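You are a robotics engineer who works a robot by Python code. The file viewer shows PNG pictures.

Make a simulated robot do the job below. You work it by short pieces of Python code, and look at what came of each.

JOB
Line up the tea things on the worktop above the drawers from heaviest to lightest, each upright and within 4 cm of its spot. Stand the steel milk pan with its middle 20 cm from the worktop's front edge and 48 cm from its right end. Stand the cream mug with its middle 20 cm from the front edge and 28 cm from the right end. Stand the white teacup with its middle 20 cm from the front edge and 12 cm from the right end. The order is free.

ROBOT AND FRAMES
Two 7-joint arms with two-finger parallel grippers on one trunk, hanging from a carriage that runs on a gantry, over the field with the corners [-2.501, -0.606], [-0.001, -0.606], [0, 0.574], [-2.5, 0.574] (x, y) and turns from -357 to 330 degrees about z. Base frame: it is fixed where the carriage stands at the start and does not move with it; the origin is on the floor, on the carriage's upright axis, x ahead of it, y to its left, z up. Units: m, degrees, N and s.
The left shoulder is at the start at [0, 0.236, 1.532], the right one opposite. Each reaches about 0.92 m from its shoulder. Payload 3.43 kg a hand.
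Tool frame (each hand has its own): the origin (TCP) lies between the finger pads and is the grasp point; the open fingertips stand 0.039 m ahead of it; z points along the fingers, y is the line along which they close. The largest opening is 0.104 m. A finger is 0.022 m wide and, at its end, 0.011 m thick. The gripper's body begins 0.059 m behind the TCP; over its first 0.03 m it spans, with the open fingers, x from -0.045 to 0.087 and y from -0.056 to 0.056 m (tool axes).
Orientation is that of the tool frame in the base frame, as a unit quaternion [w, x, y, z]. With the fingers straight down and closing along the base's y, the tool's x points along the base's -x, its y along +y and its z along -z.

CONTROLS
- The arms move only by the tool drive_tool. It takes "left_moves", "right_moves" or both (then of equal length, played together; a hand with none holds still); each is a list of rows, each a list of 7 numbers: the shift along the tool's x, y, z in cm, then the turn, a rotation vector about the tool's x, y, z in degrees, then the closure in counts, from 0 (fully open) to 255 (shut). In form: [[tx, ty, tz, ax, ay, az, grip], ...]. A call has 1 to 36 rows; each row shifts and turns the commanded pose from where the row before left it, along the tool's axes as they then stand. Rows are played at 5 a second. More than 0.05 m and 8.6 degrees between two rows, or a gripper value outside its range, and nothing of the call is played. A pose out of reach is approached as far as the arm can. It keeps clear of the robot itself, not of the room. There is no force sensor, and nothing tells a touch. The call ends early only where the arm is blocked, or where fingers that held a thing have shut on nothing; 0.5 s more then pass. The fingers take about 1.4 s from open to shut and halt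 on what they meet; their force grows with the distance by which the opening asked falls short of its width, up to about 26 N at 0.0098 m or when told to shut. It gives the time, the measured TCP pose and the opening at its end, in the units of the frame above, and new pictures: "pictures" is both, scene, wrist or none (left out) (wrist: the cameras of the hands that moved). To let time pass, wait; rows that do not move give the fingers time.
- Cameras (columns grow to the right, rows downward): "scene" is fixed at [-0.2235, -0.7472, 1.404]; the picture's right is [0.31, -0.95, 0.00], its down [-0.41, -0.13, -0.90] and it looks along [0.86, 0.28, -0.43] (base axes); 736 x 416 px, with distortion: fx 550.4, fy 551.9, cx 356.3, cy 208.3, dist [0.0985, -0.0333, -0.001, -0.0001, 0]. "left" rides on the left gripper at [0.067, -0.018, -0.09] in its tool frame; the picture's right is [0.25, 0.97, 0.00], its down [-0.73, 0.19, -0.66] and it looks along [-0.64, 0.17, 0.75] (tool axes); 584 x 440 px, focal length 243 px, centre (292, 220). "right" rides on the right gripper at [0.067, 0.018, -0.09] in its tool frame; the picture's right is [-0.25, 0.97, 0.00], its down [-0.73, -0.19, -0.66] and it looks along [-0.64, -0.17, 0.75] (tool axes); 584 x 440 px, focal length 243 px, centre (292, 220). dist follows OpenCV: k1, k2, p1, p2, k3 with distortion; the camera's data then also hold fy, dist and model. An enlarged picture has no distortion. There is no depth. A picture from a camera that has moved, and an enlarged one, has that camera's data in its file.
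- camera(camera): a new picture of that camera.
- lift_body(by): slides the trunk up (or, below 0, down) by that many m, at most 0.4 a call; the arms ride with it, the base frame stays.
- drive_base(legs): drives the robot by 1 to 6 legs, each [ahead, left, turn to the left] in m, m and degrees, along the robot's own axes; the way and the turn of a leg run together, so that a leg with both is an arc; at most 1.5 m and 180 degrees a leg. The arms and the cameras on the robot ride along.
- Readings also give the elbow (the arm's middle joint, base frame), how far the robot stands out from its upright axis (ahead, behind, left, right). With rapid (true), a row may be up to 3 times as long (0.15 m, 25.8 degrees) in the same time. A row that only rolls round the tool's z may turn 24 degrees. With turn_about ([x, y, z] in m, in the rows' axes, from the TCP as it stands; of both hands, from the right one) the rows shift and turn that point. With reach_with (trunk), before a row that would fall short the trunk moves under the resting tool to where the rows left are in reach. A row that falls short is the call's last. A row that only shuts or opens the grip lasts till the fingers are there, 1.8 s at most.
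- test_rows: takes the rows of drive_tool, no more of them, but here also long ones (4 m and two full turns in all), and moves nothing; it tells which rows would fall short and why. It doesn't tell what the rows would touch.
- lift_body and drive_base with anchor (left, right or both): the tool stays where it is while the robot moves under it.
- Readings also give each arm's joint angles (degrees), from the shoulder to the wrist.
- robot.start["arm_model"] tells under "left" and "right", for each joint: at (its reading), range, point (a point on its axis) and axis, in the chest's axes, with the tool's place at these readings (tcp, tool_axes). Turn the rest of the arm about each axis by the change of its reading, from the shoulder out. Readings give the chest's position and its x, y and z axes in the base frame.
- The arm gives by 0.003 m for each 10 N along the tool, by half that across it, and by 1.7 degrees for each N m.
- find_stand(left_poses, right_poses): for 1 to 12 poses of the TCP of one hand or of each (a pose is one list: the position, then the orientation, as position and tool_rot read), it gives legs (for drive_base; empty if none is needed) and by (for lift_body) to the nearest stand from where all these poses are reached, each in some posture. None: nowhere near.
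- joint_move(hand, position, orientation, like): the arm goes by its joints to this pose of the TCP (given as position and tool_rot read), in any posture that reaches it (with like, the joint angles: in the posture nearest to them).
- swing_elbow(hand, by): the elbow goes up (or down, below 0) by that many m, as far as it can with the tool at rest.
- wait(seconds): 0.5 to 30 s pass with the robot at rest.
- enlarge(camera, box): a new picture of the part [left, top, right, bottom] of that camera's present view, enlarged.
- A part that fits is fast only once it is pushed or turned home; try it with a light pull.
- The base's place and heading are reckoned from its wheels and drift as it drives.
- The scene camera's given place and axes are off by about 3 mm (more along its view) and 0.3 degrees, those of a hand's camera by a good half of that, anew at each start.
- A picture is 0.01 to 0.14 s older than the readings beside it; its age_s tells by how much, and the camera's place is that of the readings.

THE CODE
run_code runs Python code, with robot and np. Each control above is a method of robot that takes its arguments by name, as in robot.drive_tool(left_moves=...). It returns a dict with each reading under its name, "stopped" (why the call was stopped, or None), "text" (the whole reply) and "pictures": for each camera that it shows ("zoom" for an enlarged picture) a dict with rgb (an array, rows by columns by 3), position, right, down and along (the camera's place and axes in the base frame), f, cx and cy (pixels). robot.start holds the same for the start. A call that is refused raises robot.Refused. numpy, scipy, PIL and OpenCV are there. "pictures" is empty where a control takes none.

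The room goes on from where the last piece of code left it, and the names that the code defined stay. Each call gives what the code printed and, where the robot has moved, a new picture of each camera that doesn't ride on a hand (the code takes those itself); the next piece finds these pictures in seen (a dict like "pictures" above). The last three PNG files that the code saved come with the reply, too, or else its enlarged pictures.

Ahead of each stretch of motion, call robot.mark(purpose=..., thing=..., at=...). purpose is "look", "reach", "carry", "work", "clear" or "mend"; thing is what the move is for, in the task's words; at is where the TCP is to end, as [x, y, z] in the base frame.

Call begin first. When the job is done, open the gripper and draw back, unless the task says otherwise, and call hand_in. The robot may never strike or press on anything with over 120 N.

Request:
begin()

```text
The code runs in /workdir/runs/start0.
time_s: 0.0
left_position: [0.5133, 0.3679, 1.158]
left_tool_rot: [0.0, 0.001, 1.0, 0.0]
left_finger_gap: 0.1041
left_joint angles: [14.3, 17.0, 16.8, 78.4, 120.6, 147.1, 106.3]
left_elbow: [0.1675, 0.2794, 1.2613]
right_position: [0.4094, -0.4406, 1.1957]
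right_tool_rot: [0.0, 0.0, 1.0, 0.001]
right_finger_gap: 0.1042
right_joint angles: [26.6, -9.8, 49.7, 77.0, 110.1, 159.2, 83.5]
right_elbow: [0.0914, -0.2847, 1.2716]
trunk travel left (down, up): [-0.546, 0.094]
robot x, y, heading: [0.0021, 0.0001, 0.1]
stands out: [0.572, 0.114, 0.433, 0.507]
chest position: [0.0, -0.0001, 1.5319]
chest axes: [[1.0, 0.0, 0.0], [0.0, 1.0, 0.0], [0.0, 0.0, 1.0]]
at 0 s; pictures: scene
```

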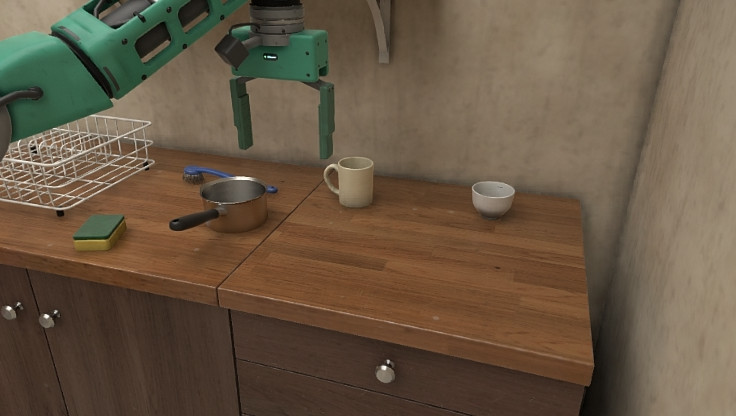

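```python
from PIL import Image
import json
S=robot.start
print(S.keys())
print({k:v for k,v in S.items() if k not in('pictures','text')})
p=S['pictures']['scene']
print({k:v for k,v in p.items() if k!='rgb'})
Image.fromarray(p['rgb']).resize((1472,832),Image.LANCZOS).save('scene.png')
for c in('left','right'):
    r=robot.camera(camera=c)
    q=r['pictures'][c]
    print({k:v for k,v in q.items() if k!='rgb'})
    globals()['p0'+c]=q
    Image.fromarray(q['rgb']).resize((1168,880),Image.LANCZOS).save(c+'.png')
```

```text
dict_keys(['stopped', 'text', 'time_s', 'left_position', 'left_tool_rot', 'left_finger_gap', 'left_joint angles', 'left_elbow', 'right_position', 'right_tool_rot', 'right_finger_gap', 'right_joint angles', 'right_elbow', 'trunk travel left (down, up)', 'robot x, y, heading', 'stands out', 'chest position', 'chest axes', 'pictures', 'arm_model'])
{'stopped': None, 'time_s': 0.0, 'left_position': [0.5133, 0.3679, 1.158], 'left_tool_rot': [0.0, 0.001, 1.0, 0.0], 'left_finger_gap': 0.1041, 'left_joint angles': [14.3, 17.0, 16.8, 78.4, 120.6, 147.1, 106.3], 'left_elbow': [0.1675, 0.2794, 1.2613], 'right_position': [0.4094, -0.4406, 1.1957], 'right_tool_rot': [0.0, 0.0, 1.0, 0.001], 'right_finger_gap': 0.1042, 'right_joint angles': [26.6, -9.8, 49.7, 77.0, 110.1, 159.2, 83.5], 'right_elbow': [0.0914, -0.2847, 1.2716], 'trunk travel left (down, up)': [-0.546, 0.094], 'robot x, y, heading': [0.0021, 0.0001, 0.1], 'stands out': [0.572, 0.114, 0.433, 0.507], 'chest position': [0.0, -0.0001, 1.5319], 'chest axes': [[1.0, 0.0, 0.0], [0.0, 1.0, 0.0], [0.0, 0.0, 1.0]], 'arm_model': {'left': {'at': [14.32, 17.03, 16.81, 78.45, 120.57, 147.07, 106.25], 'range': [[-107.0, 107.0], [-66.0, 124.0], [-26.0, 95.0], [2.0, 147.0], [-164.0, 164.0], [-164.0, 164.0], [-172.0, 172.0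]], 'point': [[0.0, 0.2359, 0.1028], [0.0, 0.2359, 0.0], [0.0459, 0.2476, -0.1546], [0.1633, 0.2776, -0.268], [0.2851, 0.3087, -0.257], [0.5147, 0.3673, -0.1599], [0.5147, 0.3673, -0.2299]], 'axis': [[0.0, 0.0, 1.0], [0.2474, -0.9689, 0.0], [0.2474, -0.9689, 0.0], [0.2474, -0.9689, 0.0], [-0.8966, -0.2289, -0.3792], [-0.8313, 0.2423, 0.5002], [0.0, 0.0, 1.0]], 'slides': [False, False, False, False, False, False, False], 'tcp': [0.5147, 0.3673, -0.3744], 'tool_axes': [[-1.0, 0.0, 0.0], [0.0, 1.0, 0.0], [0.0, 0.0, -1.0]]}, 'right': {'at': [26.62, -9.83, 49.69, 76.97, 110.14, 159.24, 83.52], 'range': [[-107.0, 107.0], [-66.0, 124.0], [-26.0, 95.0], [2.0, 147.0], [-164.0, 164.0], [-164.0, 164.0], [-172.0, 172.0]], 'point': [[0.0, -0.2359, 0.1028], [0.0, -0.2359, 0.0], [-0.0247, -0.2235, -0.1593], [0.0937, -0.2829, -0.2594], [0.205, -0.3387, -0.2385], [0.4093, -0.4411, -0.1229], [0.4093, -0.441, -0.1929]], 'axis': [[0.0, 0.0, -1.0], [-0.4481, -0.894, 0.0], [-0.4481, -0.894, 0.0], [-0.4481, -0.894, 0.0], [0.7978, -0.3998, 0.4513], [0.8606, -0.0979, -0.4998], [0.0004, 0.0001, -1.0]], 'slides': [False, False, False, False, False, False, False], 'tcp': [0.4094, -0.441, -0.3374], 'tool_axes': [[-1.0, 0.0002, -0.0004], [0.0002, 1.0, 0.0001], [0.0004, 0.0001, -1.0]]}}}
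{'position': array([-0.2235, -0.7472,  1.404 ]), 'right': array([ 0.3086, -0.9512,  0.    ]), 'down': array([-0.4082, -0.1324, -0.9032]), 'along': array([ 0.8592,  0.2787, -0.4291]), 'f': 550.4, 'cx': 356.3, 'cy': 208.3, 'fy': 551.9, 'dist': array([ 0.0985, -0.0333, -0.001 , -0.0001,  0.    ]), 'model': 'radial', 'age_s': 0.131}
{'position': array([0.4471, 0.3507, 1.2463]), 'right': array([-2.532e-01,  9.674e-01,  1.000e-04]), 'down': array([0.7296, 0.1909, 0.6567]), 'along': array([ 0.6353,  0.1665, -0.7541]), 'f': 243.0, 'cx': 292.0, 'cy': 220.0, 'age_s': 0.104}
{'position': array([ 0.3418, -0.4235,  1.2846]), 'right': array([2.534e-01, 9.674e-01, 1.000e-04]), 'down': array([ 0.7293, -0.191 ,  0.6569]), 'along': array([ 0.6355, -0.1663, -0.754 ]), 'f': 243.0, 'cx': 292.0, 'cy': 220.0, 'age_s': 0.122}
at 0 s; pictures: scene.png, left.png, right.png
```

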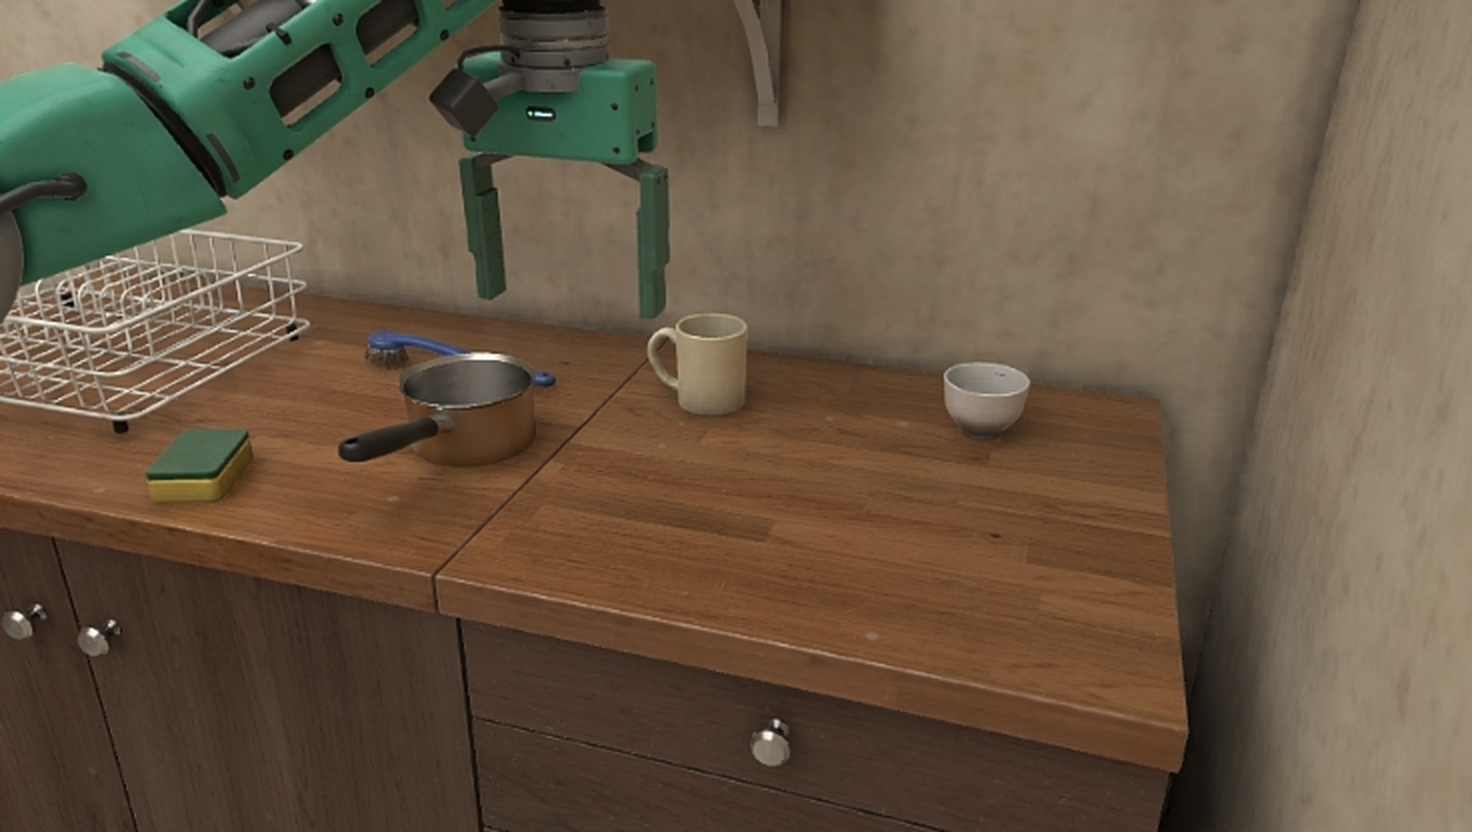

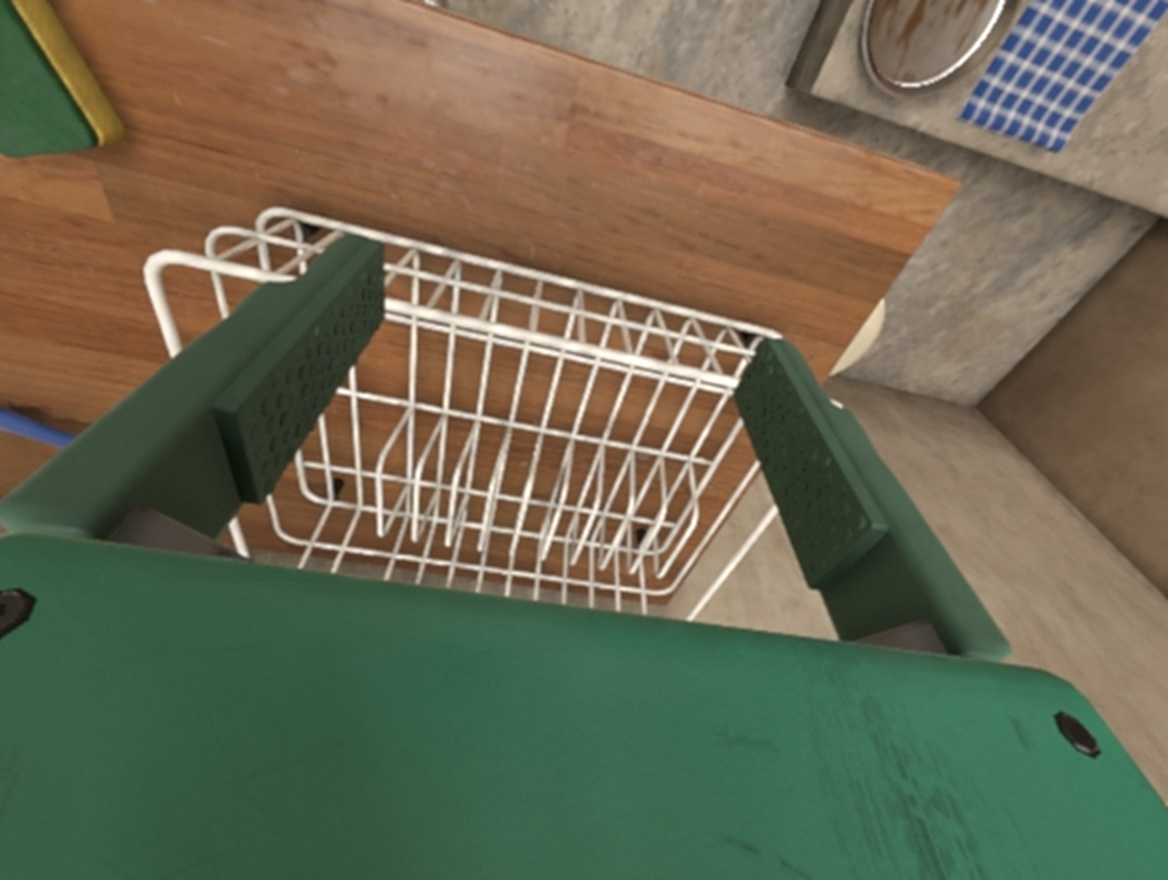

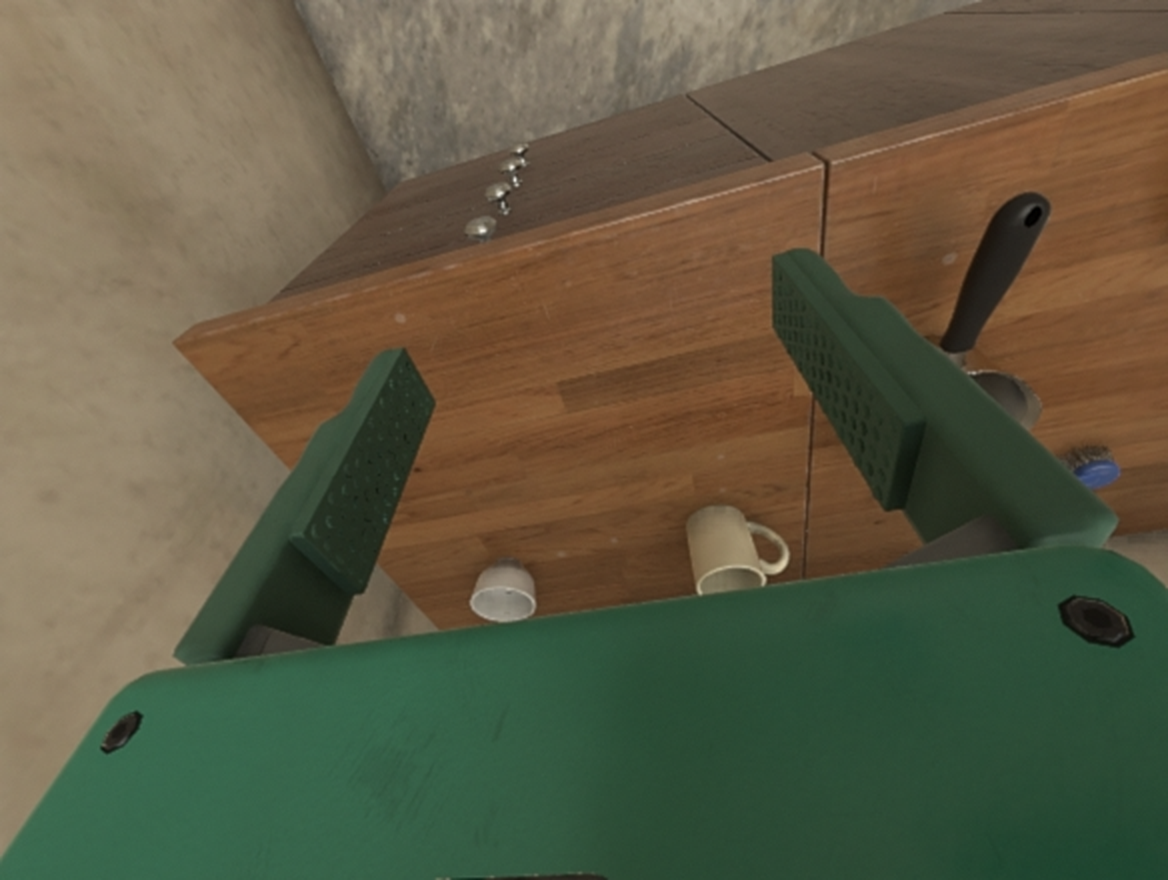

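```python
import cv2
from scipy.spatial.transform import Rotation as Rot
sc=S['pictures']['scene']
def ray(p,u,v):
    if 'dist' in p and p.get('dist') is not None:
        K=np.array([[p['f'],0,p['cx']],[0,p.get('fy',p['f']),p['cy']],[0,0,1]])
        x,y=cv2.undistortPoints(np.array([[[u,v]]],float),K,np.array(p['dist'],float))[0,0]
    else:
        x=(u-p['cx'])/p['f'];y=(v-p['cy'])/p.get('fy',p['f'])
    d=x*np.array(p['right'])+y*np.array(p['down'])+np.array(p['along'])
    return np.array(p['position'],float),d/np.linalg.norm(d)
def proj(p,P):
    P=np.atleast_2d(P)-p['position']
    c=np.stack([P@p['right'],P@p['down'],P@p['along']],1)
    K=np.array([[p['f'],0,p['cx']],[0,p.get('fy',p['f']),p['cy']],[0,0,1]])
    d=np.array(p['dist'],float) if p.get('dist') is not None else np.zeros(5)
    return cv2.projectPoints(c,np.zeros(3),np.zeros(3),K,d)[0][:,0]
def onz(p,u,v,z):
    o,d=ray(p,u,v);return o+d*(z-o[2])/d[2]
def tri(*obs):
    A=np.zeros((3,3));b=np.zeros(3);rs=[]
    for p,u,v in obs:
        o,d=ray(p,u,v);M=np.eye(3)-np.outer(d,d);A+=M;b+=M@o;rs.append((o,M))
    X=np.linalg.solve(A,b)
    return X.round(4),[round(float(np.linalg.norm(M@(X-o))),4) for o,M in rs]
h=lambda a:(a+.5)/2-.5
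for n,a,b in [('corner',(1187,726),(175,343)),('seam',(436,574),(827,163)),('spot',(872,636),(401,318)),('spot2',(393,498),(950,258)),('knot',(995,536),(418,469)),('hole',(351,441),(1033,215))]:
    print(n,tri((sc,h(a[0]),h(a[1])),(p0right,h(b[0]),h(b[1]))))
Z={}
for n,box in [('pan',[160,155,290,245]),('mug',[305,145,395,215]),('cup',[455,168,535,228])]:
    r=robot.enlarge(camera='scene',box=box);Z[n]=r['pictures']['zoom']
    print({k:v for k,v in Z[n].items() if k!='rgb'},Z[n]['rgb'].shape)
    Image.fromarray(Z[n]['rgb']).save(n+'.png')
```

```text
corner (array([ 0.4734, -0.8722,  0.8649]), [0.0015, 0.0015])
seam (array([ 0.4688, -0.2696,  0.8719]), [0.0017, 0.0017])
spot (array([ 0.5042, -0.6441,  0.8663]), [0.0007, 0.0007])
spot2 (array([ 0.568 , -0.1654,  0.8751]), [0.0009, 0.0009])
knot (array([ 0.69  , -0.7233,  0.8653]), [0.0015, 0.0015])
hole (array([ 0.4985, -0.1832,  0.9722]), [0.0002, 0.0002])
{'position': array([-0.2235, -0.7472,  1.404 ]), 'right': array([ 0.3086, -0.9512,  0.    ]), 'down': array([-0.4082, -0.1324, -0.9032]), 'along': array([ 0.8592,  0.2787, -0.4291]), 'f': 2555.8, 'cx': 971.8, 'cy': 246.2, 'age_s': 0.131} (416, 736, 3)
{'position': array([-0.2235, -0.7472,  1.404 ]), 'right': array([ 0.3086, -0.9512,  0.    ]), 'down': array([-0.4082, -0.1324, -0.9032]), 'along': array([ 0.8592,  0.2787, -0.4291]), 'f': 3284.3, 'cx': 405.4, 'cy': 376.2, 'age_s': 0.131} (416, 736, 3)
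{'position': array([-0.2235, -0.7472,  1.404 ]), 'right': array([ 0.3086, -0.9512,  0.    ]), 'down': array([-0.4082, -0.1324, -0.9032]), 'along': array([ 0.8592,  0.2787, -0.4291]), 'f': 3840.6, 'cx': -592.7, 'cy': 278.9, 'age_s': 0.131} (416, 736, 3)
at 0 s; pictures: pan.png, mug.png, cup.png
```

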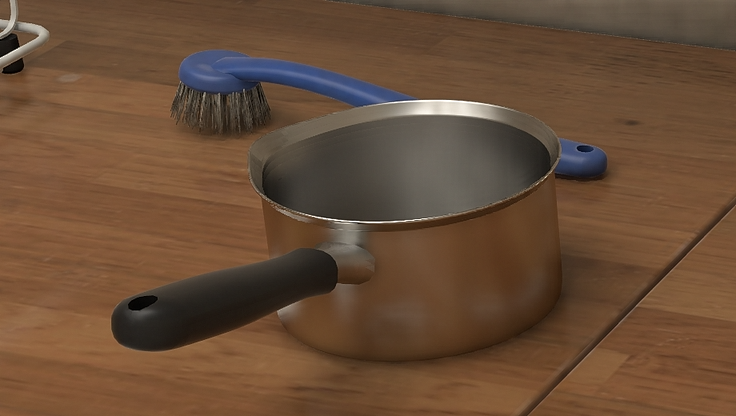

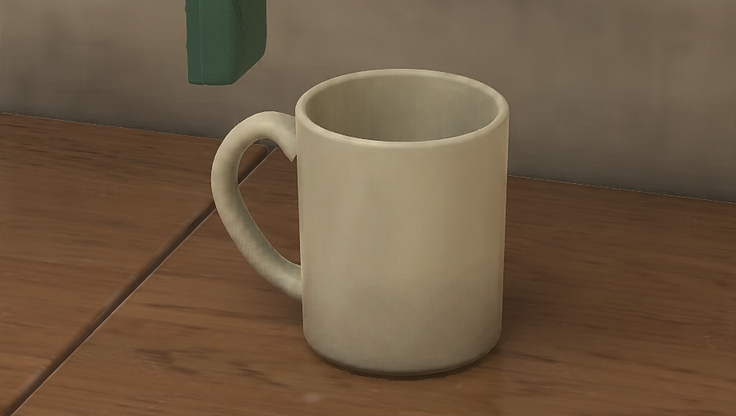

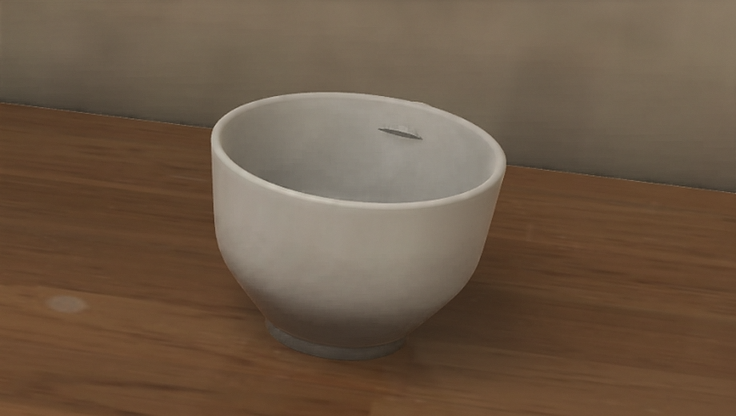

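```python
for n,box in [('rpan',[440,80,560,230]),('rmug',[330,240,410,305]),('rcup',[215,265,290,320])]:
    r=robot.enlarge(camera='right',box=box);Z[n]=r['pictures']['zoom']
    print({k:v for k,v in Z[n].items() if k!='rgb'},Z[n]['rgb'].shape)
    Image.fromarray(Z[n]['rgb']).save(n+'.png')
```

```text
{'position': array([ 0.3418, -0.4235,  1.2846]), 'right': array([2.534e-01, 9.674e-01, 1.000e-04]), 'down': array([ 0.7293, -0.191 ,  0.6569]), 'along': array([ 0.6355, -0.1663, -0.754 ]), 'f': 712.9, 'cx': -272.5, 'cy': 410.7, 'age_s': 0.122} (440, 584, 3)
{'position': array([ 0.3418, -0.4235,  1.2846]), 'right': array([2.534e-01, 9.674e-01, 1.000e-04]), 'down': array([ 0.7293, -0.191 ,  0.6569]), 'along': array([ 0.6355, -0.1663, -0.754 ]), 'f': 1645.1, 'cx': -236.0, 'cy': -135.4, 'age_s': 0.122} (440, 584, 3)
{'position': array([ 0.3418, -0.4235,  1.2846]), 'right': array([2.534e-01, 9.674e-01, 1.000e-04]), 'down': array([ 0.7293, -0.191 ,  0.6569]), 'along': array([ 0.6355, -0.1663, -0.754 ]), 'f': 1892.3, 'cx': 599.6, 'cy': -344.5, 'age_s': 0.122} (440, 584, 3)
at 0 s; pictures: rpan.png, rmug.png, rcup.png
```

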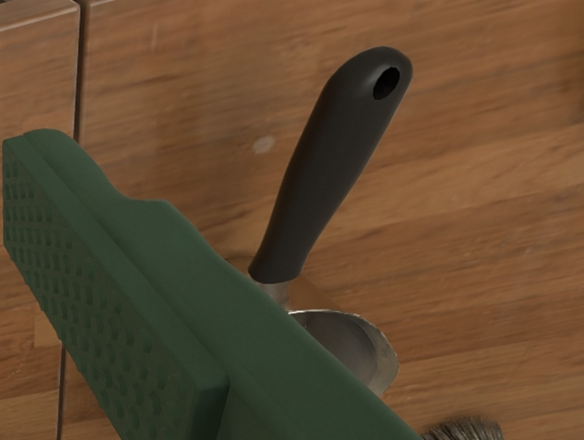

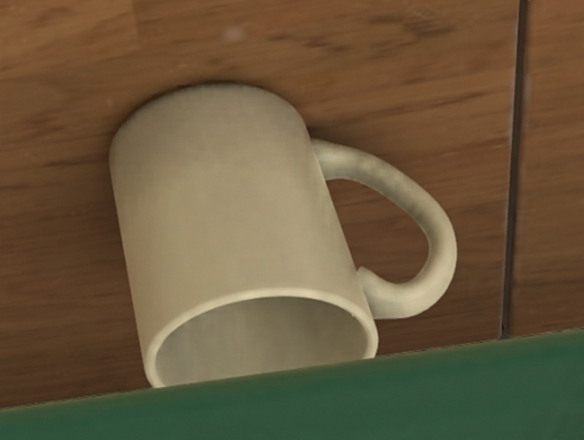

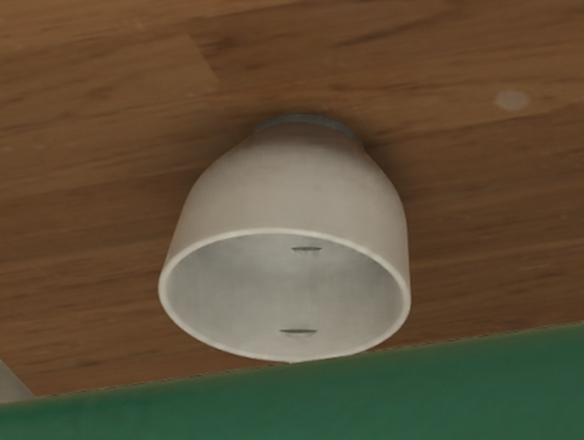

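```python
for n,box in [('corner',[530,335,630,395]),('seam',[170,262,270,322]),('back',[300,0,736,246])]:
    r=robot.enlarge(camera='scene',box=box);Z[n]=r['pictures']['zoom']
    print({k:v for k,v in Z[n].items() if k!='rgb'},Z[n]['rgb'].shape)
    Image.fromarray(Z[n]['rgb']).save(n+'.png')
```

```text
{'position': array([-0.2235, -0.7472,  1.404 ]), 'right': array([ 0.3086, -0.9512,  0.    ]), 'down': array([-0.4082, -0.1324, -0.9032]), 'along': array([ 0.8592,  0.2787, -0.4291]), 'f': 3845.8, 'cx': -1161.1, 'cy': -862.9, 'age_s': 0.131} (416, 736, 3)
{'position': array([-0.2235, -0.7472,  1.404 ]), 'right': array([ 0.3086, -0.9512,  0.    ]), 'down': array([-0.4082, -0.1324, -0.9032]), 'along': array([ 0.8592,  0.2787, -0.4291]), 'f': 3835.4, 'cx': 1308.8, 'cy': -369.8, 'age_s': 0.131} (416, 736, 3)
{'position': array([-0.2235, -0.7472,  1.404 ]), 'right': array([ 0.3086, -0.9512,  0.    ]), 'down': array([-0.4082, -0.1324, -0.9032]), 'along': array([ 0.8592,  0.2787, -0.4291]), 'f': 945.2, 'cx': 102.9, 'cy': 351.3, 'age_s': 0.131} (416, 736, 3)
at 0 s; pictures: corner.png, seam.png, back.png
```

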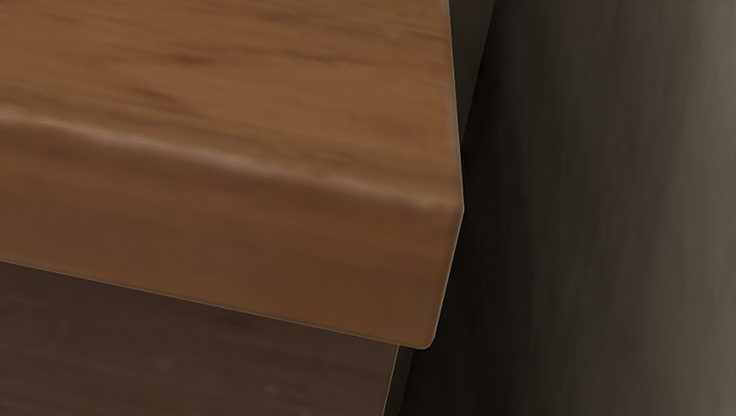

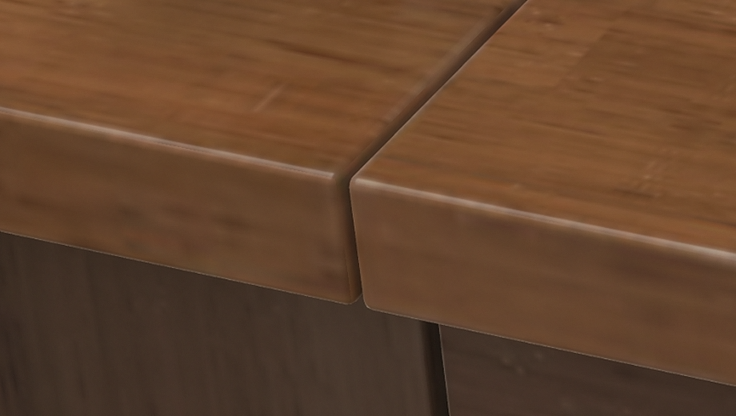

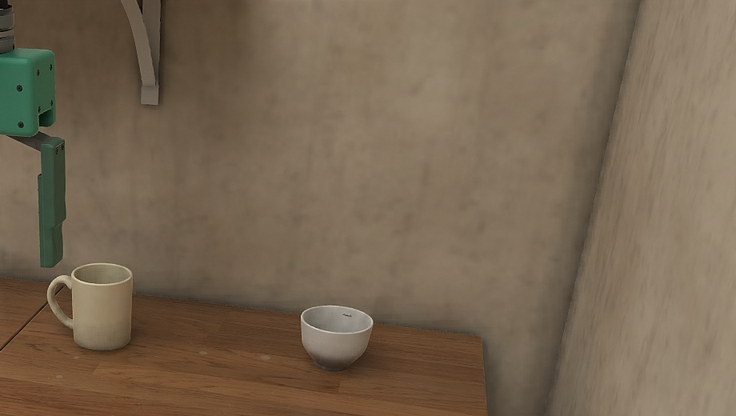

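```python
from scipy.optimize import least_squares
def fitc(obs,x0,z=None):
    def f(x):
        zz=x[3] if z is None else z
        out=[]
        th=np.linspace(0,2*np.pi,1440)
        C=np.stack([x[0]+x[2]*np.cos(th),x[1]+x[2]*np.sin(th),zz+0*th],1)
        for p,pts in obs:
            uv=proj(p,C).astype(np.float32)
            for u,v in pts:
                out.append(cv2.pointPolygonTest(uv.reshape(-1,1,2),(float(u),float(v)),True)/p['f']*1000)
        return np.array(out)
    r=least_squares(f,x0,diff_step=1e-4)
    return r.x.round(4),np.abs(r.fun).max().round(2)
mugr=[(Z['mug'],[(295,110),(509,109),(400,69),(400,148),(330,80),(480,82),(330,139),(480,136)]),(Z['rmug'],[(144,366),(378,338),(280,287),(200,304),(340,298),(165,328)])]
print('mug rim',fitc(mugr,[.9,-.37,.04,.97]))
cupr=[(Z['cup'],[(211,137),(506,163),(325,92),(390,209),(250,101),(460,116),(270,189),(470,196)]),(Z['rcup'],[(158,290),(411,303),(282,228),(285,361),(200,242),(370,250),(200,339),(370,347)])]
print('cup rim',fitc(cupr,[.95,-.67,.045,.93]))
for zt in(.865,.87,.875):
    print(zt)
    print(' corner',onz(Z['corner'],463,208,zt),'seam',onz(Z['seam'],347,179,zt),'back',onz(Z['back'],481,337,zt),onz(Z['mug'],275,146,zt))
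    print(' mug base',fitc([(Z['mug'],[(304,340),(501,338),(400,378),(345,370),(460,369)])],[.9,-.37,.04],zt+.003))
    print(' cup base',fitc([(Z['cup'],[(268,333),(405,345),(340,360),(300,353),(380,357)])],[.95,-.67,.02],zt))
    print(' pan base',fitc([(Z['pan'],[(562,288),(540,322),(480,350),(400,361),(330,355),(285,330)])],[.72,-.2,.06],zt+.003))
print('hole',tri((Z['pan'],143,302),(Z['rpan'],386,83)))
print('handle root',tri((Z['pan'],315,248),(Z['rpan'],273,283)))
print('handle tip',tri((Z['pan'],114,330),(Z['rpan'],393,48)))
print('cup mark',tri((Z['cup'],400,133),(Z['rcup'],298,331)))
print('spot',tri((Z['cup'],67,303),(Z['rcup'],512,100)))
print('mug handle',tri((Z['mug'],291,160),(Z['rmug'],361,268)),tri((Z['mug'],212,180),(Z['rmug'],456,262)))
panr=[(Z['pan'],[(561,150),(440,100),(370,226),(300,217),(480,212),(530,190),(520,111),(350,108)])]
for z in(.93,.94,.95):print('pan rim',z,fitc(panr,[.72,-.2,.07],z))
```

```text
mug rim (array([ 0.8803, -0.3846,  0.041 ,  0.9623]), np.float64(2.68))
cup rim (array([ 0.9096, -0.6883,  0.0448,  0.9265]), np.float64(2.31))
0.865
 corner [ 0.47012788 -0.87380348  0.865     ] seam [ 0.4748501  -0.26617064  0.865     ] back [ 1.05943147 -0.87668006  0.865     ] [ 1.06664232 -0.26720991  0.865     ]
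 mug base (array([ 0.8847, -0.3863,  0.0385]), np.float64(0.2))
 cup base (array([ 0.9115, -0.6897,  0.0225]), np.float64(0.15))
 pan base (array([ 0.7178, -0.1701,  0.0654]), np.float64(0.27))
0.87
 corner [ 0.46369349 -0.87262905  0.87      ] seam [ 0.4683719  -0.27063288  0.87      ] back [ 1.04753044 -0.87547895  0.87      ] [ 1.0546744  -0.27166251  0.87      ]
 mug base (array([ 0.8744, -0.3897,  0.0382]), np.float64(0.2))
 cup base (array([ 0.901 , -0.6902,  0.0222]), np.float64(0.15))
 pan base (array([ 0.709 , -0.1755,  0.0648]), np.float64(0.27))
0.875
 corner [ 0.45725909 -0.87145462  0.875     ] seam [ 0.4618937  -0.27509512  0.875     ] back [ 1.0356294  -0.87427783  0.875     ] [ 1.04270647 -0.27611511  0.875     ]
 mug base (array([ 0.8641, -0.3931,  0.0378]), np.float64(0.2))
 cup base (array([ 0.8904, -0.6907,  0.022 ]), np.float64(0.15))
 pan base (array([ 0.7002, -0.1809,  0.0642]), np.float64(0.27))
hole (array([ 0.5006, -0.1823,  0.971 ]), [0.0008, 0.0008])
handle root (array([ 0.6178, -0.183 ,  0.9402]), [0.0002, 0.0002])
handle tip (array([ 0.4898, -0.1769,  0.9631]), [0.0002, 0.0002])
cup mark (array([ 0.9499, -0.7001,  0.917 ]), [0.0016, 0.0016])
spot (array([ 0.9021, -0.6045,  0.8641]), [0.0019, 0.0019])
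mug handle (array([ 0.8719, -0.3443,  0.9397]), [0.0021, 0.0021]) (array([ 0.9069, -0.3019,  0.916 ]), [0.0026, 0.0026])
pan rim 0.93 (array([ 0.7336, -0.1585,  0.0731]), np.float64(0.62))
pan rim 0.94 (array([ 0.7134, -0.1709,  0.0716]), np.float64(0.62))
pan rim 0.95 (array([ 0.6932, -0.1833,  0.0701]), np.float64(0.62))
at 0 s; pictures: none, as the robot has not moved
```

```python
ZT=0.866
def onx(p,u,v,x):
    o,d=ray(p,u,v);return o+d*(x-o[0])/d[0]
def ony(p,u,v,y):
    o,d=ray(p,u,v);return o+d*(y-o[1])/d[1]
b=onx(Z['back'],150,104,1.045);print('bracket',b,ony(Z['back'],128,0,b[1]))
print('wall corner',onx(Z['back'],600,175,1.063),onx(Z['back'],640,10,1.063))
def ori(psi,tilt):
    # psi: azimuth of approach, tilt: from straight down toward psi
    R0=Rot.from_matrix(np.diag([-1.,1,-1]))
    return Rot.from_euler('z',psi,degrees=True)*Rot.from_euler('y',-tilt,degrees=True)*R0
def q(R):
    x,y,z,w=R.as_quat();return [float(w),float(x),float(y),float(z)]
def Rq(a): return Rot.from_quat([a[1],a[2],a[3],a[0]])
def pose(p,R): return [float(v) for v in p]+q(R)
print(ori(0,30).as_matrix().round(2))
print(robot.find_stand(right_poses=[pose([.6,-.183,.945],ori(2,20)),pose([.56,-.4,.945],ori(2,20))])['text'])
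print(robot.find_stand(right_poses=[pose([.882,-.386,.94],ori(-35,35)),pose([.671,-.592,.94],ori(-35,35)),pose([.91,-.689,.92],ori(-20,40)),pose([.671,-.752,.92],ori(-20,40))])['text'])
r=robot.enlarge(camera='scene',box=[190,10,370,170]);Z['grip']=r['pictures']['zoom']
Image.fromarray(Z['grip']['rgb']).resize((1472,832),Image.LANCZOS).save('grip.png')
# handle edges as seen from above
for (a,b_,z) in [((250,272),(300,275),.932),((272,212),(325,228),.942),((297,150),(362,170),.953),((325,85),(403,97),.961)]:
    A=onz(Z['rpan'],*a,z);B=onz(Z['rpan'],*b_,z);print(A.round(4),B.round(4))
for uv in [(330,251),(330,293),(250,265),(250,322),(180,281),(180,347),(112,325),(360,246),(360,284)]:
    print(uv,ony(Z['pan'],*uv,-.178).round(4))
```

```text
bracket [ 1.045      -0.40345158  1.15480703] [ 0.93400196 -0.40345158  1.29790513]
wall corner [ 1.063      -0.97793247  1.0985206 ] [ 1.063      -0.98013013  1.29192688]
[[-0.87  0.    0.5 ]
 [ 0.    1.    0.  ]
 [-0.5   0.   -0.87]]
legs: []
by: -0.2
legs: [[-0.0001, -0.3, 0.0], [0.0, 0.0, 60.0]]
by: -0.4
[ 0.6135 -0.1916  0.932 ] [ 0.6227 -0.164   0.932 ]
[ 0.5706 -0.1947  0.942 ] [ 0.5873 -0.1659  0.942 ]
[ 0.5323 -0.1979  0.953 ] [ 0.5507 -0.1655  0.953 ]
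[ 0.4998 -0.1988  0.961 ] [ 0.5139 -0.1646  0.961 ]
(330, 251) [ 0.6358 -0.178   0.93  ]
(330, 293) [ 0.632  -0.178   0.9116]
(250, 265) [ 0.5777 -0.178   0.95  ]
(250, 322) [ 0.5725 -0.178   0.9265]
(180, 281) [ 0.5314 -0.178   0.9644]
(180, 347) [ 0.5254 -0.178   0.9384]
(112, 325) [ 0.4876 -0.178   0.9666]
(360, 246) [ 0.6592 -0.178   0.9218]
(360, 284) [ 0.6558 -0.178   0.9047]
at 0 s; pictures: scene, grip.png
```

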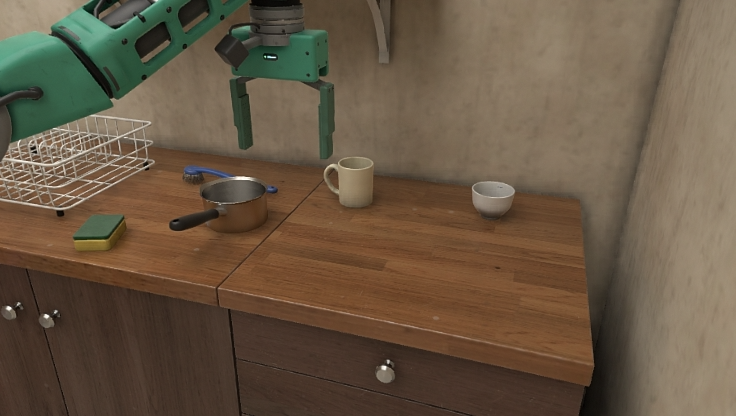

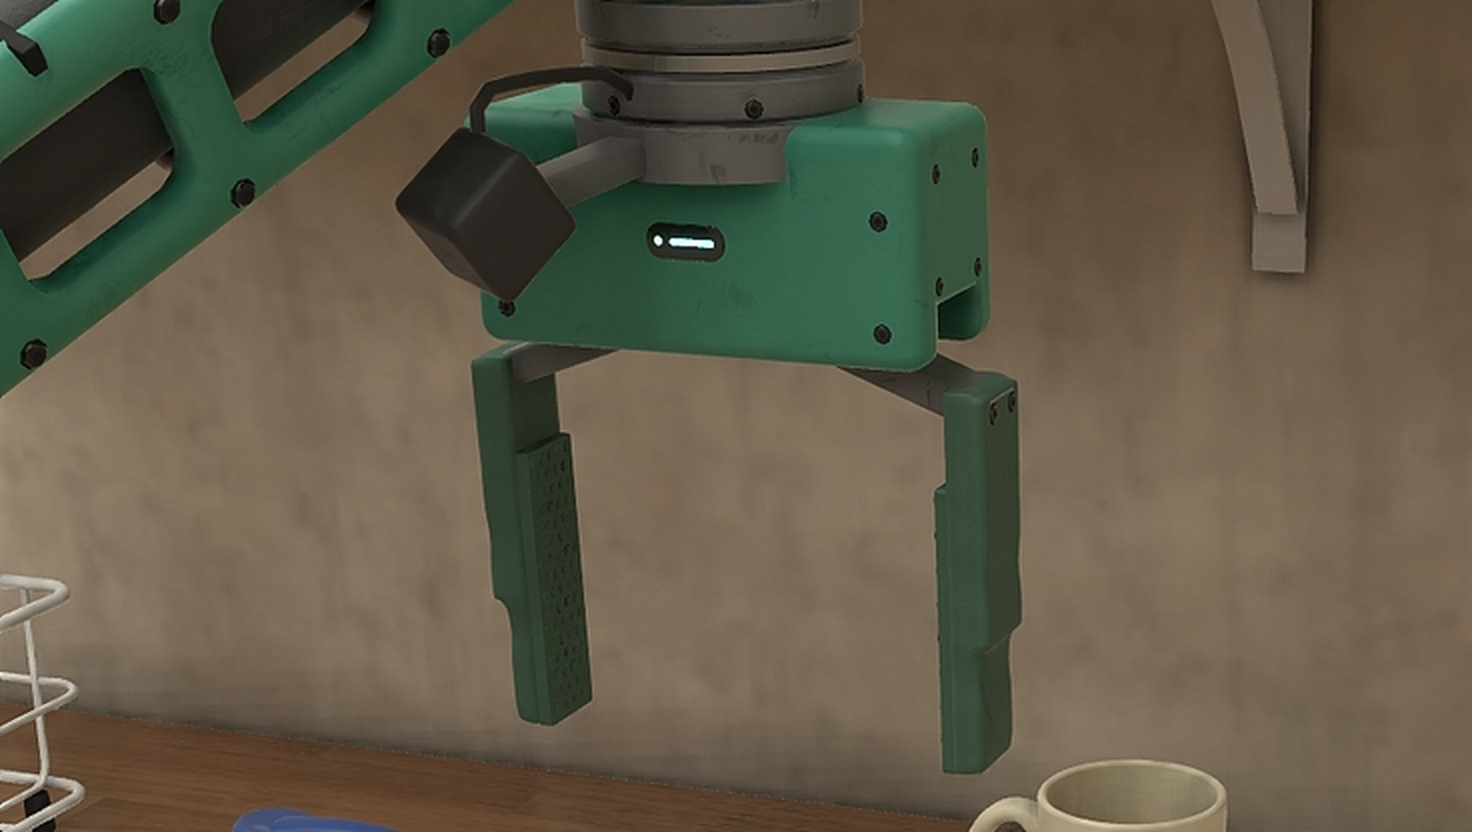

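```python
from scipy.interpolate import CubicSpline, PchipInterpolator
from scipy.spatial.transform import Slerp
AM=S['arm_model']['right']
def fk(j):
    R=np.eye(3);t=np.zeros(3);pts=[]
    for a,a0,p,ax in zip(j,AM['at'],AM['point'],AM['axis']):
        p=np.array(p);ax=np.array(ax)/np.linalg.norm(ax)
        pts.append(R@p+t)
        Ri=Rot.from_rotvec(ax*np.radians(a-a0)).as_matrix()
        t=t+R@(p-Ri@p);R=R@Ri
    return R@np.array(AM['tcp'])+t,R@np.array(AM['tool_axes']).T,np.array(pts)
lo,hi=np.array(AM['range']).T
def ik(p,R,chest,th,j0):
    Rc=Rot.from_euler('z',th,degrees=True)
    pl=Rc.inv().apply(np.array(p)-chest);Rl=Rc.inv()*R
    def f(j):
        a,b,_=fk(j)
        return np.r_[(a-pl)*100,(Rot.from_matrix(b)*Rl.inv()).as_rotvec()*20,(j-j0)*1e-3]
    r=least_squares(f,np.clip(j0,lo+1,hi-1),bounds=(lo,hi))
    return r.x.round(0),np.abs(r.fun[:6]).max().round(2),(Rc.apply(fk(r.x)[2])+chest).round(3)
j0=np.array(S['right_joint angles'])
for tilt in(15,20,25):
  for cz in(1.532,1.48,1.43):
    for p in([.605,-.179,.94],[.56,-.4,.94]):
        j,e,pts=ik(p,ori(2,tilt),np.array([0,0,cz]),0,j0);print(tilt,cz,p,j,e,pts[3])
def rows_from(p0,R0,seq):
    rows=[];p=np.array(p0,float);R=R0
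    for pn,Rn,g in seq:
        t=R.inv().apply(np.array(pn)-p)*100;a=(R.inv()*Rn).as_rotvec(degrees=True)
        rows.append([float(v) for v in np.r_[t,a]]+[int(round(g))]);p=np.array(pn);R=Rn
    return rows
rows=rows_from(S['right_position'],Rq(S['right_tool_rot']),[([.575,-.18,1.03],ori(2,20),80),([.605,-.179,.94],ori(2,20),80),([.56,-.4,.94],ori(2,20),80)])
print(robot.test_rows(right_moves=rows)['text'])
```

```text
15 1.532 [0.605, -0.179, 0.94] [ -6.  27.   9.  40. 159.  71. 164.] 0.0 [ 0.196 -0.216  1.277]
15 1.532 [0.56, -0.4, 0.94] [ 18.  23.   4.  53. 164.  77. 136.] 0.0 [ 0.16  -0.289  1.255]
15 1.48 [0.605, -0.179, 0.94] [ -6.  20.  16.  49. 155.  83. 160.] 0.0 [ 0.18  -0.218  1.219]
15 1.48 [0.56, -0.4, 0.94] [ 18.  14.  19.  54. 160.  86. 134.] 0.0 [ 0.15  -0.285  1.208]
15 1.43 [0.605, -0.179, 0.94] [ -6.  17.  20.  55. 151.  92. 156.] 0.0 [ 0.174 -0.219  1.169]
15 1.43 [0.56, -0.4, 0.94] [ 18.  11.  24.  59. 156.  96. 131.] 0.0 [ 0.145 -0.284  1.159]
20 1.532 [0.605, -0.179, 0.94] [ -6.  21.  11.  44. 160.  67. 166.] 0.0 [ 0.176 -0.218  1.265]
20 1.532 [0.56, -0.4, 0.94] [ 18.  27. -13.  67. 164.  74. 138.] 0.68 [ 0.142 -0.282  1.24 ]
20 1.48 [0.605, -0.179, 0.94] [ -6.  15.  17.  53. 157.  77. 162.] 0.0 [ 0.161 -0.219  1.208]
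20 1.48 [0.56, -0.4, 0.94] [ 19.  12.  14.  62. 164.  82. 134.] 0.0 [ 0.132 -0.281  1.193]
20 1.43 [0.605, -0.179, 0.94] [ -6.  12.  22.  59. 153.  87. 159.] 0.0 [ 0.156 -0.22   1.159]
20 1.43 [0.56, -0.4, 0.94] [ 19.   7.  25.  63. 161.  90. 132.] 0.0 [ 0.129 -0.28   1.151]
25 1.532 [0.605, -0.179, 0.94] [ -6.  17.  13.  48. 161.  61. 168.] 0.0 [ 0.157 -0.219  1.254]
25 1.532 [0.56, -0.4, 0.94] [ 17.  24. -13.  71. 164.  70. 141.] 1.41 [ 0.128 -0.275  1.233]
25 1.48 [0.605, -0.179, 0.94] [ -6.  11.  18.  56. 158.  72. 165.] 0.0 [ 0.144 -0.221  1.2  ]
25 1.48 [0.56, -0.4, 0.94] [ 18.  22. -13.  81. 164.  80. 136.] 0.63 [ 0.117 -0.275  1.177]
25 1.43 [0.605, -0.179, 0.94] [ -6.   8.  23.  62. 155.  81. 161.] 0.0 [ 0.138 -0.221  1.151]
25 1.43 [0.56, -0.4, 0.94] [ 20.  12.   7.  78. 164.  87. 132.] 0.0 [ 0.113 -0.276  1.13 ]
right hand would fall short: row 3 (row 3: joint 5 at its end (1 is at the shoulder); short by 0.088 m and 0.0 degrees; another posture of the arm reaches the last pose; with reach_with the robot looks for a place from which the rows are in reach)
at 0 s; pictures: scene
```

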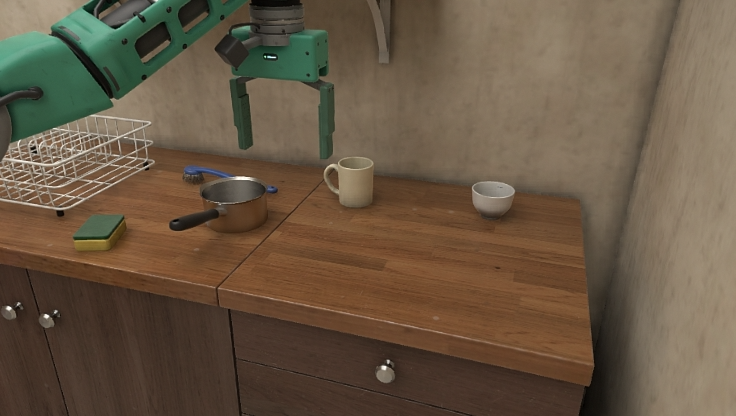

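```python
for tilt in(10,15,20):
  for psi in(-15,-25,-32):
    p=np.array([.671,-.392,.94])-.11*np.array([np.cos(np.radians(psi)),np.sin(np.radians(psi)),0])
    j,e,pts=ik(p,ori(psi,tilt),np.array([0,0,1.532]),0,j0);print(tilt,psi,j,e)
for th,y0,cz in[(50,-.35,1.3),(55,-.35,1.33),(60,-.35,1.33),(60,-.35,1.25),(60,-.3,1.25),(60,-.25,1.2)]:
  print('stand',th,y0,cz)
  for n,p,R in[('mug',[.882,-.386,.94],ori(-30,20)),('mug',[.882,-.386,.94],ori(-30,30)),('mugP',[.671,-.592,.94],ori(-30,20)),('cup',[.91,-.689,.92],ori(-15,25)),('cup',[.91,-.689,.92],ori(-15,35)),('cupP',[.671,-.752,.92],ori(-25,35))]:
    j,e,pts=ik(p,R,np.array([0,y0,cz]),th,np.array([60,20,30,50,140,100,140.]));print('  ',n,j,e,'elbow',pts[3],'reach',np.linalg.norm(pts[5]-pts[1]).round(3))
```

```text
10 -15 [ 13.  22.  12.  44. 157.  80. 160.] 0.0
10 -25 [ 10.  33. -12.  57. 154.  82. 172.] 0.07
10 -32 [ 10.  35. -13.  57. 156.  85. 172.] 1.89
15 -15 [ 12.  17.  14.  48. 158.  75. 162.] 0.0
15 -25 [ 10.  30. -13.  64. 155.  79. 172.] 0.55
15 -32 [ 10.  31. -13.  63. 156.  81. 172.] 2.43
20 -15 [ 12.  12.  15.  52. 160.  70. 164.] 0.0
20 -25 [ 10.  26. -13.  68. 156.  74. 172.] 1.07
20 -32 [ 10.  28. -13.  67. 157.  77. 172.] 3.0
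stand 50 -0.35 1.3
   mug [ 39.  54. -13.  62. 135. 111. 172.] 4.1 elbow [ 0.442 -0.45   1.11 ] reach 0.656
   mug [ 38.  49. -13.  70. 133. 106. 172.] 4.89 elbow [ 0.424 -0.449  1.086] reach 0.636
   mugP [ 57. -13.  40.  87. 132. 119. 161.] 0.0 elbow [ 0.253 -0.511  1.017] reach 0.458
   cup [ 64.  52.   9.  30. 158.  77. 159.] 0.0 elbow [ 0.458 -0.572  1.152] reach 0.687
   cup [ 64.  38.  16.  40. 160.  69. 162.] 0.0 elbow [ 0.425 -0.564  1.107] reach 0.662
   cupP [ 78. -12.  34.  88. 155.  89. 151.] 0.0 elbow [ 0.234 -0.53   1.005] reach 0.474
stand 55 -0.35 1.33
   mug [ 45.  51. -13.  64. 137. 108. 172.] 4.16 elbow [ 0.443 -0.443  1.122] reach 0.652
   mug [ 44.  45. -13.  72. 136. 104. 172.] 5.05 elbow [ 0.423 -0.442  1.1  ] reach 0.631
   mugP [ 65. -15.  38.  89. 136. 113. 162.] 0.0 elbow [ 0.248 -0.495  1.039] reach 0.461
   cup [ 71.  50.   8.  29. 160.  73. 159.] 0.0 elbow [ 0.463 -0.562  1.171] reach 0.689
   cup [ 71.  36.  15.  39. 163.  65. 161.] 0.0 elbow [ 0.429 -0.553  1.128] reach 0.665
   cupP [ 85. -13.  32.  87. 159.  84. 150.] 0.0 elbow [ 0.238 -0.511  1.031] reach 0.485
stand 60 -0.35 1.33
   mug [ 51.  48. -13.  68. 136. 110. 172.] 3.47 elbow [ 0.446 -0.431  1.112] reach 0.643
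   mug [ 50.  43. -13.  75. 135. 105. 172.] 4.42 elbow [ 0.425 -0.43   1.091] reach 0.622
   mugP [ 72. -16.  38.  90. 137. 113. 159.] 0.0 elbow [ 0.252 -0.478  1.038] reach 0.454
   cup [ 78.  47.  10.  32. 160.  75. 156.] 0.0 elbow [ 0.465 -0.551  1.162] reach 0.684
   cup [ 78.  34.  17.  41. 164.  67. 158.] 0.0 elbow [ 0.432 -0.541  1.122] reach 0.66
   cupP [ 93. -13.  32.  87. 161.  84. 147.] 0.0 elbow [ 0.247 -0.496  1.031] reach 0.485
stand 60 -0.35 1.25
   mug [ 50.  52. -13.  72. 127. 120. 172.] 1.39 elbow [ 0.459 -0.422  1.049] reach 0.632
   mug [ 48.  47. -13.  80. 125. 115. 172.] 2.27 elbow [ 0.439 -0.42   1.026] reach 0.608
   mugP [ 72. -16.  47.  90. 128. 128. 149.] 0.0 elbow [ 0.275 -0.483  0.976] reach 0.427
   cup [ 78.  43.  19.  37. 155.  89. 151.] 0.0 elbow [ 0.463 -0.551  1.09 ] reach 0.663
   cup [ 78.  32.  24.  47. 159.  80. 154.] 0.0 elbow [ 0.433 -0.542  1.053] reach 0.636
   cupP [ 93. -12.  37.  91. 155.  98. 143.] 0.0 elbow [ 0.263 -0.506  0.962] reach 0.452
stand 60 -0.3 1.25
   mug [ 54.  51. -13.  74. 129. 118. 172.] 0.57 elbow [ 0.456 -0.391  1.042] reach 0.626
   mug [ 53.  45. -13.  82. 128. 112. 172.] 1.56 elbow [ 0.435 -0.389  1.019] reach 0.602
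   mugP [ 79. -13.  47.  87. 131. 127. 145.] 0.0 elbow [ 0.284 -0.445  0.979] reach 0.44
   cup [ 82.  51.  13.  32. 159.  85. 148.] 0.0 elbow [ 0.471 -0.525  1.112] reach 0.68
   cup [ 82.  38.  20.  42. 163.  77. 151.] 0.0 elbow [ 0.442 -0.515  1.069] reach 0.652
   cupP [ 98.  -6.  37.  84. 158.  97. 138.] 0.0 elbow [ 0.28  -0.478  0.97 ] reach 0.48
stand 60 -0.25 1.2
   mug [ 58.  33.  32.  47. 130. 117. 170.] 0.0 elbow [ 0.456 -0.36   1.033] reach 0.618
   mug [ 57.  37.   7.  74. 127. 113. 172.] 0.0 elbow [ 0.44  -0.354  0.98 ] reach 0.591
   mugP [ 85.  -9.  55.  80. 129. 134. 135.] 0.0 elbow [ 0.309 -0.417  0.954] reach 0.448
   cup [ 86.  62.   8.  27. 160.  86. 144.] 0.0 elbow [ 0.482 -0.501  1.105] reach 0.691
   cup [ 86.  46.  19.  38. 164.  80. 145.] 0.0 elbow [ 0.454 -0.491  1.052] reach 0.662
   cupP [103.   2.  40.  78. 158. 104. 132.] 0.0 elbow [ 0.307 -0.464  0.943] reach 0.498
at 0 s; pictures: none, as the robot has not moved
```

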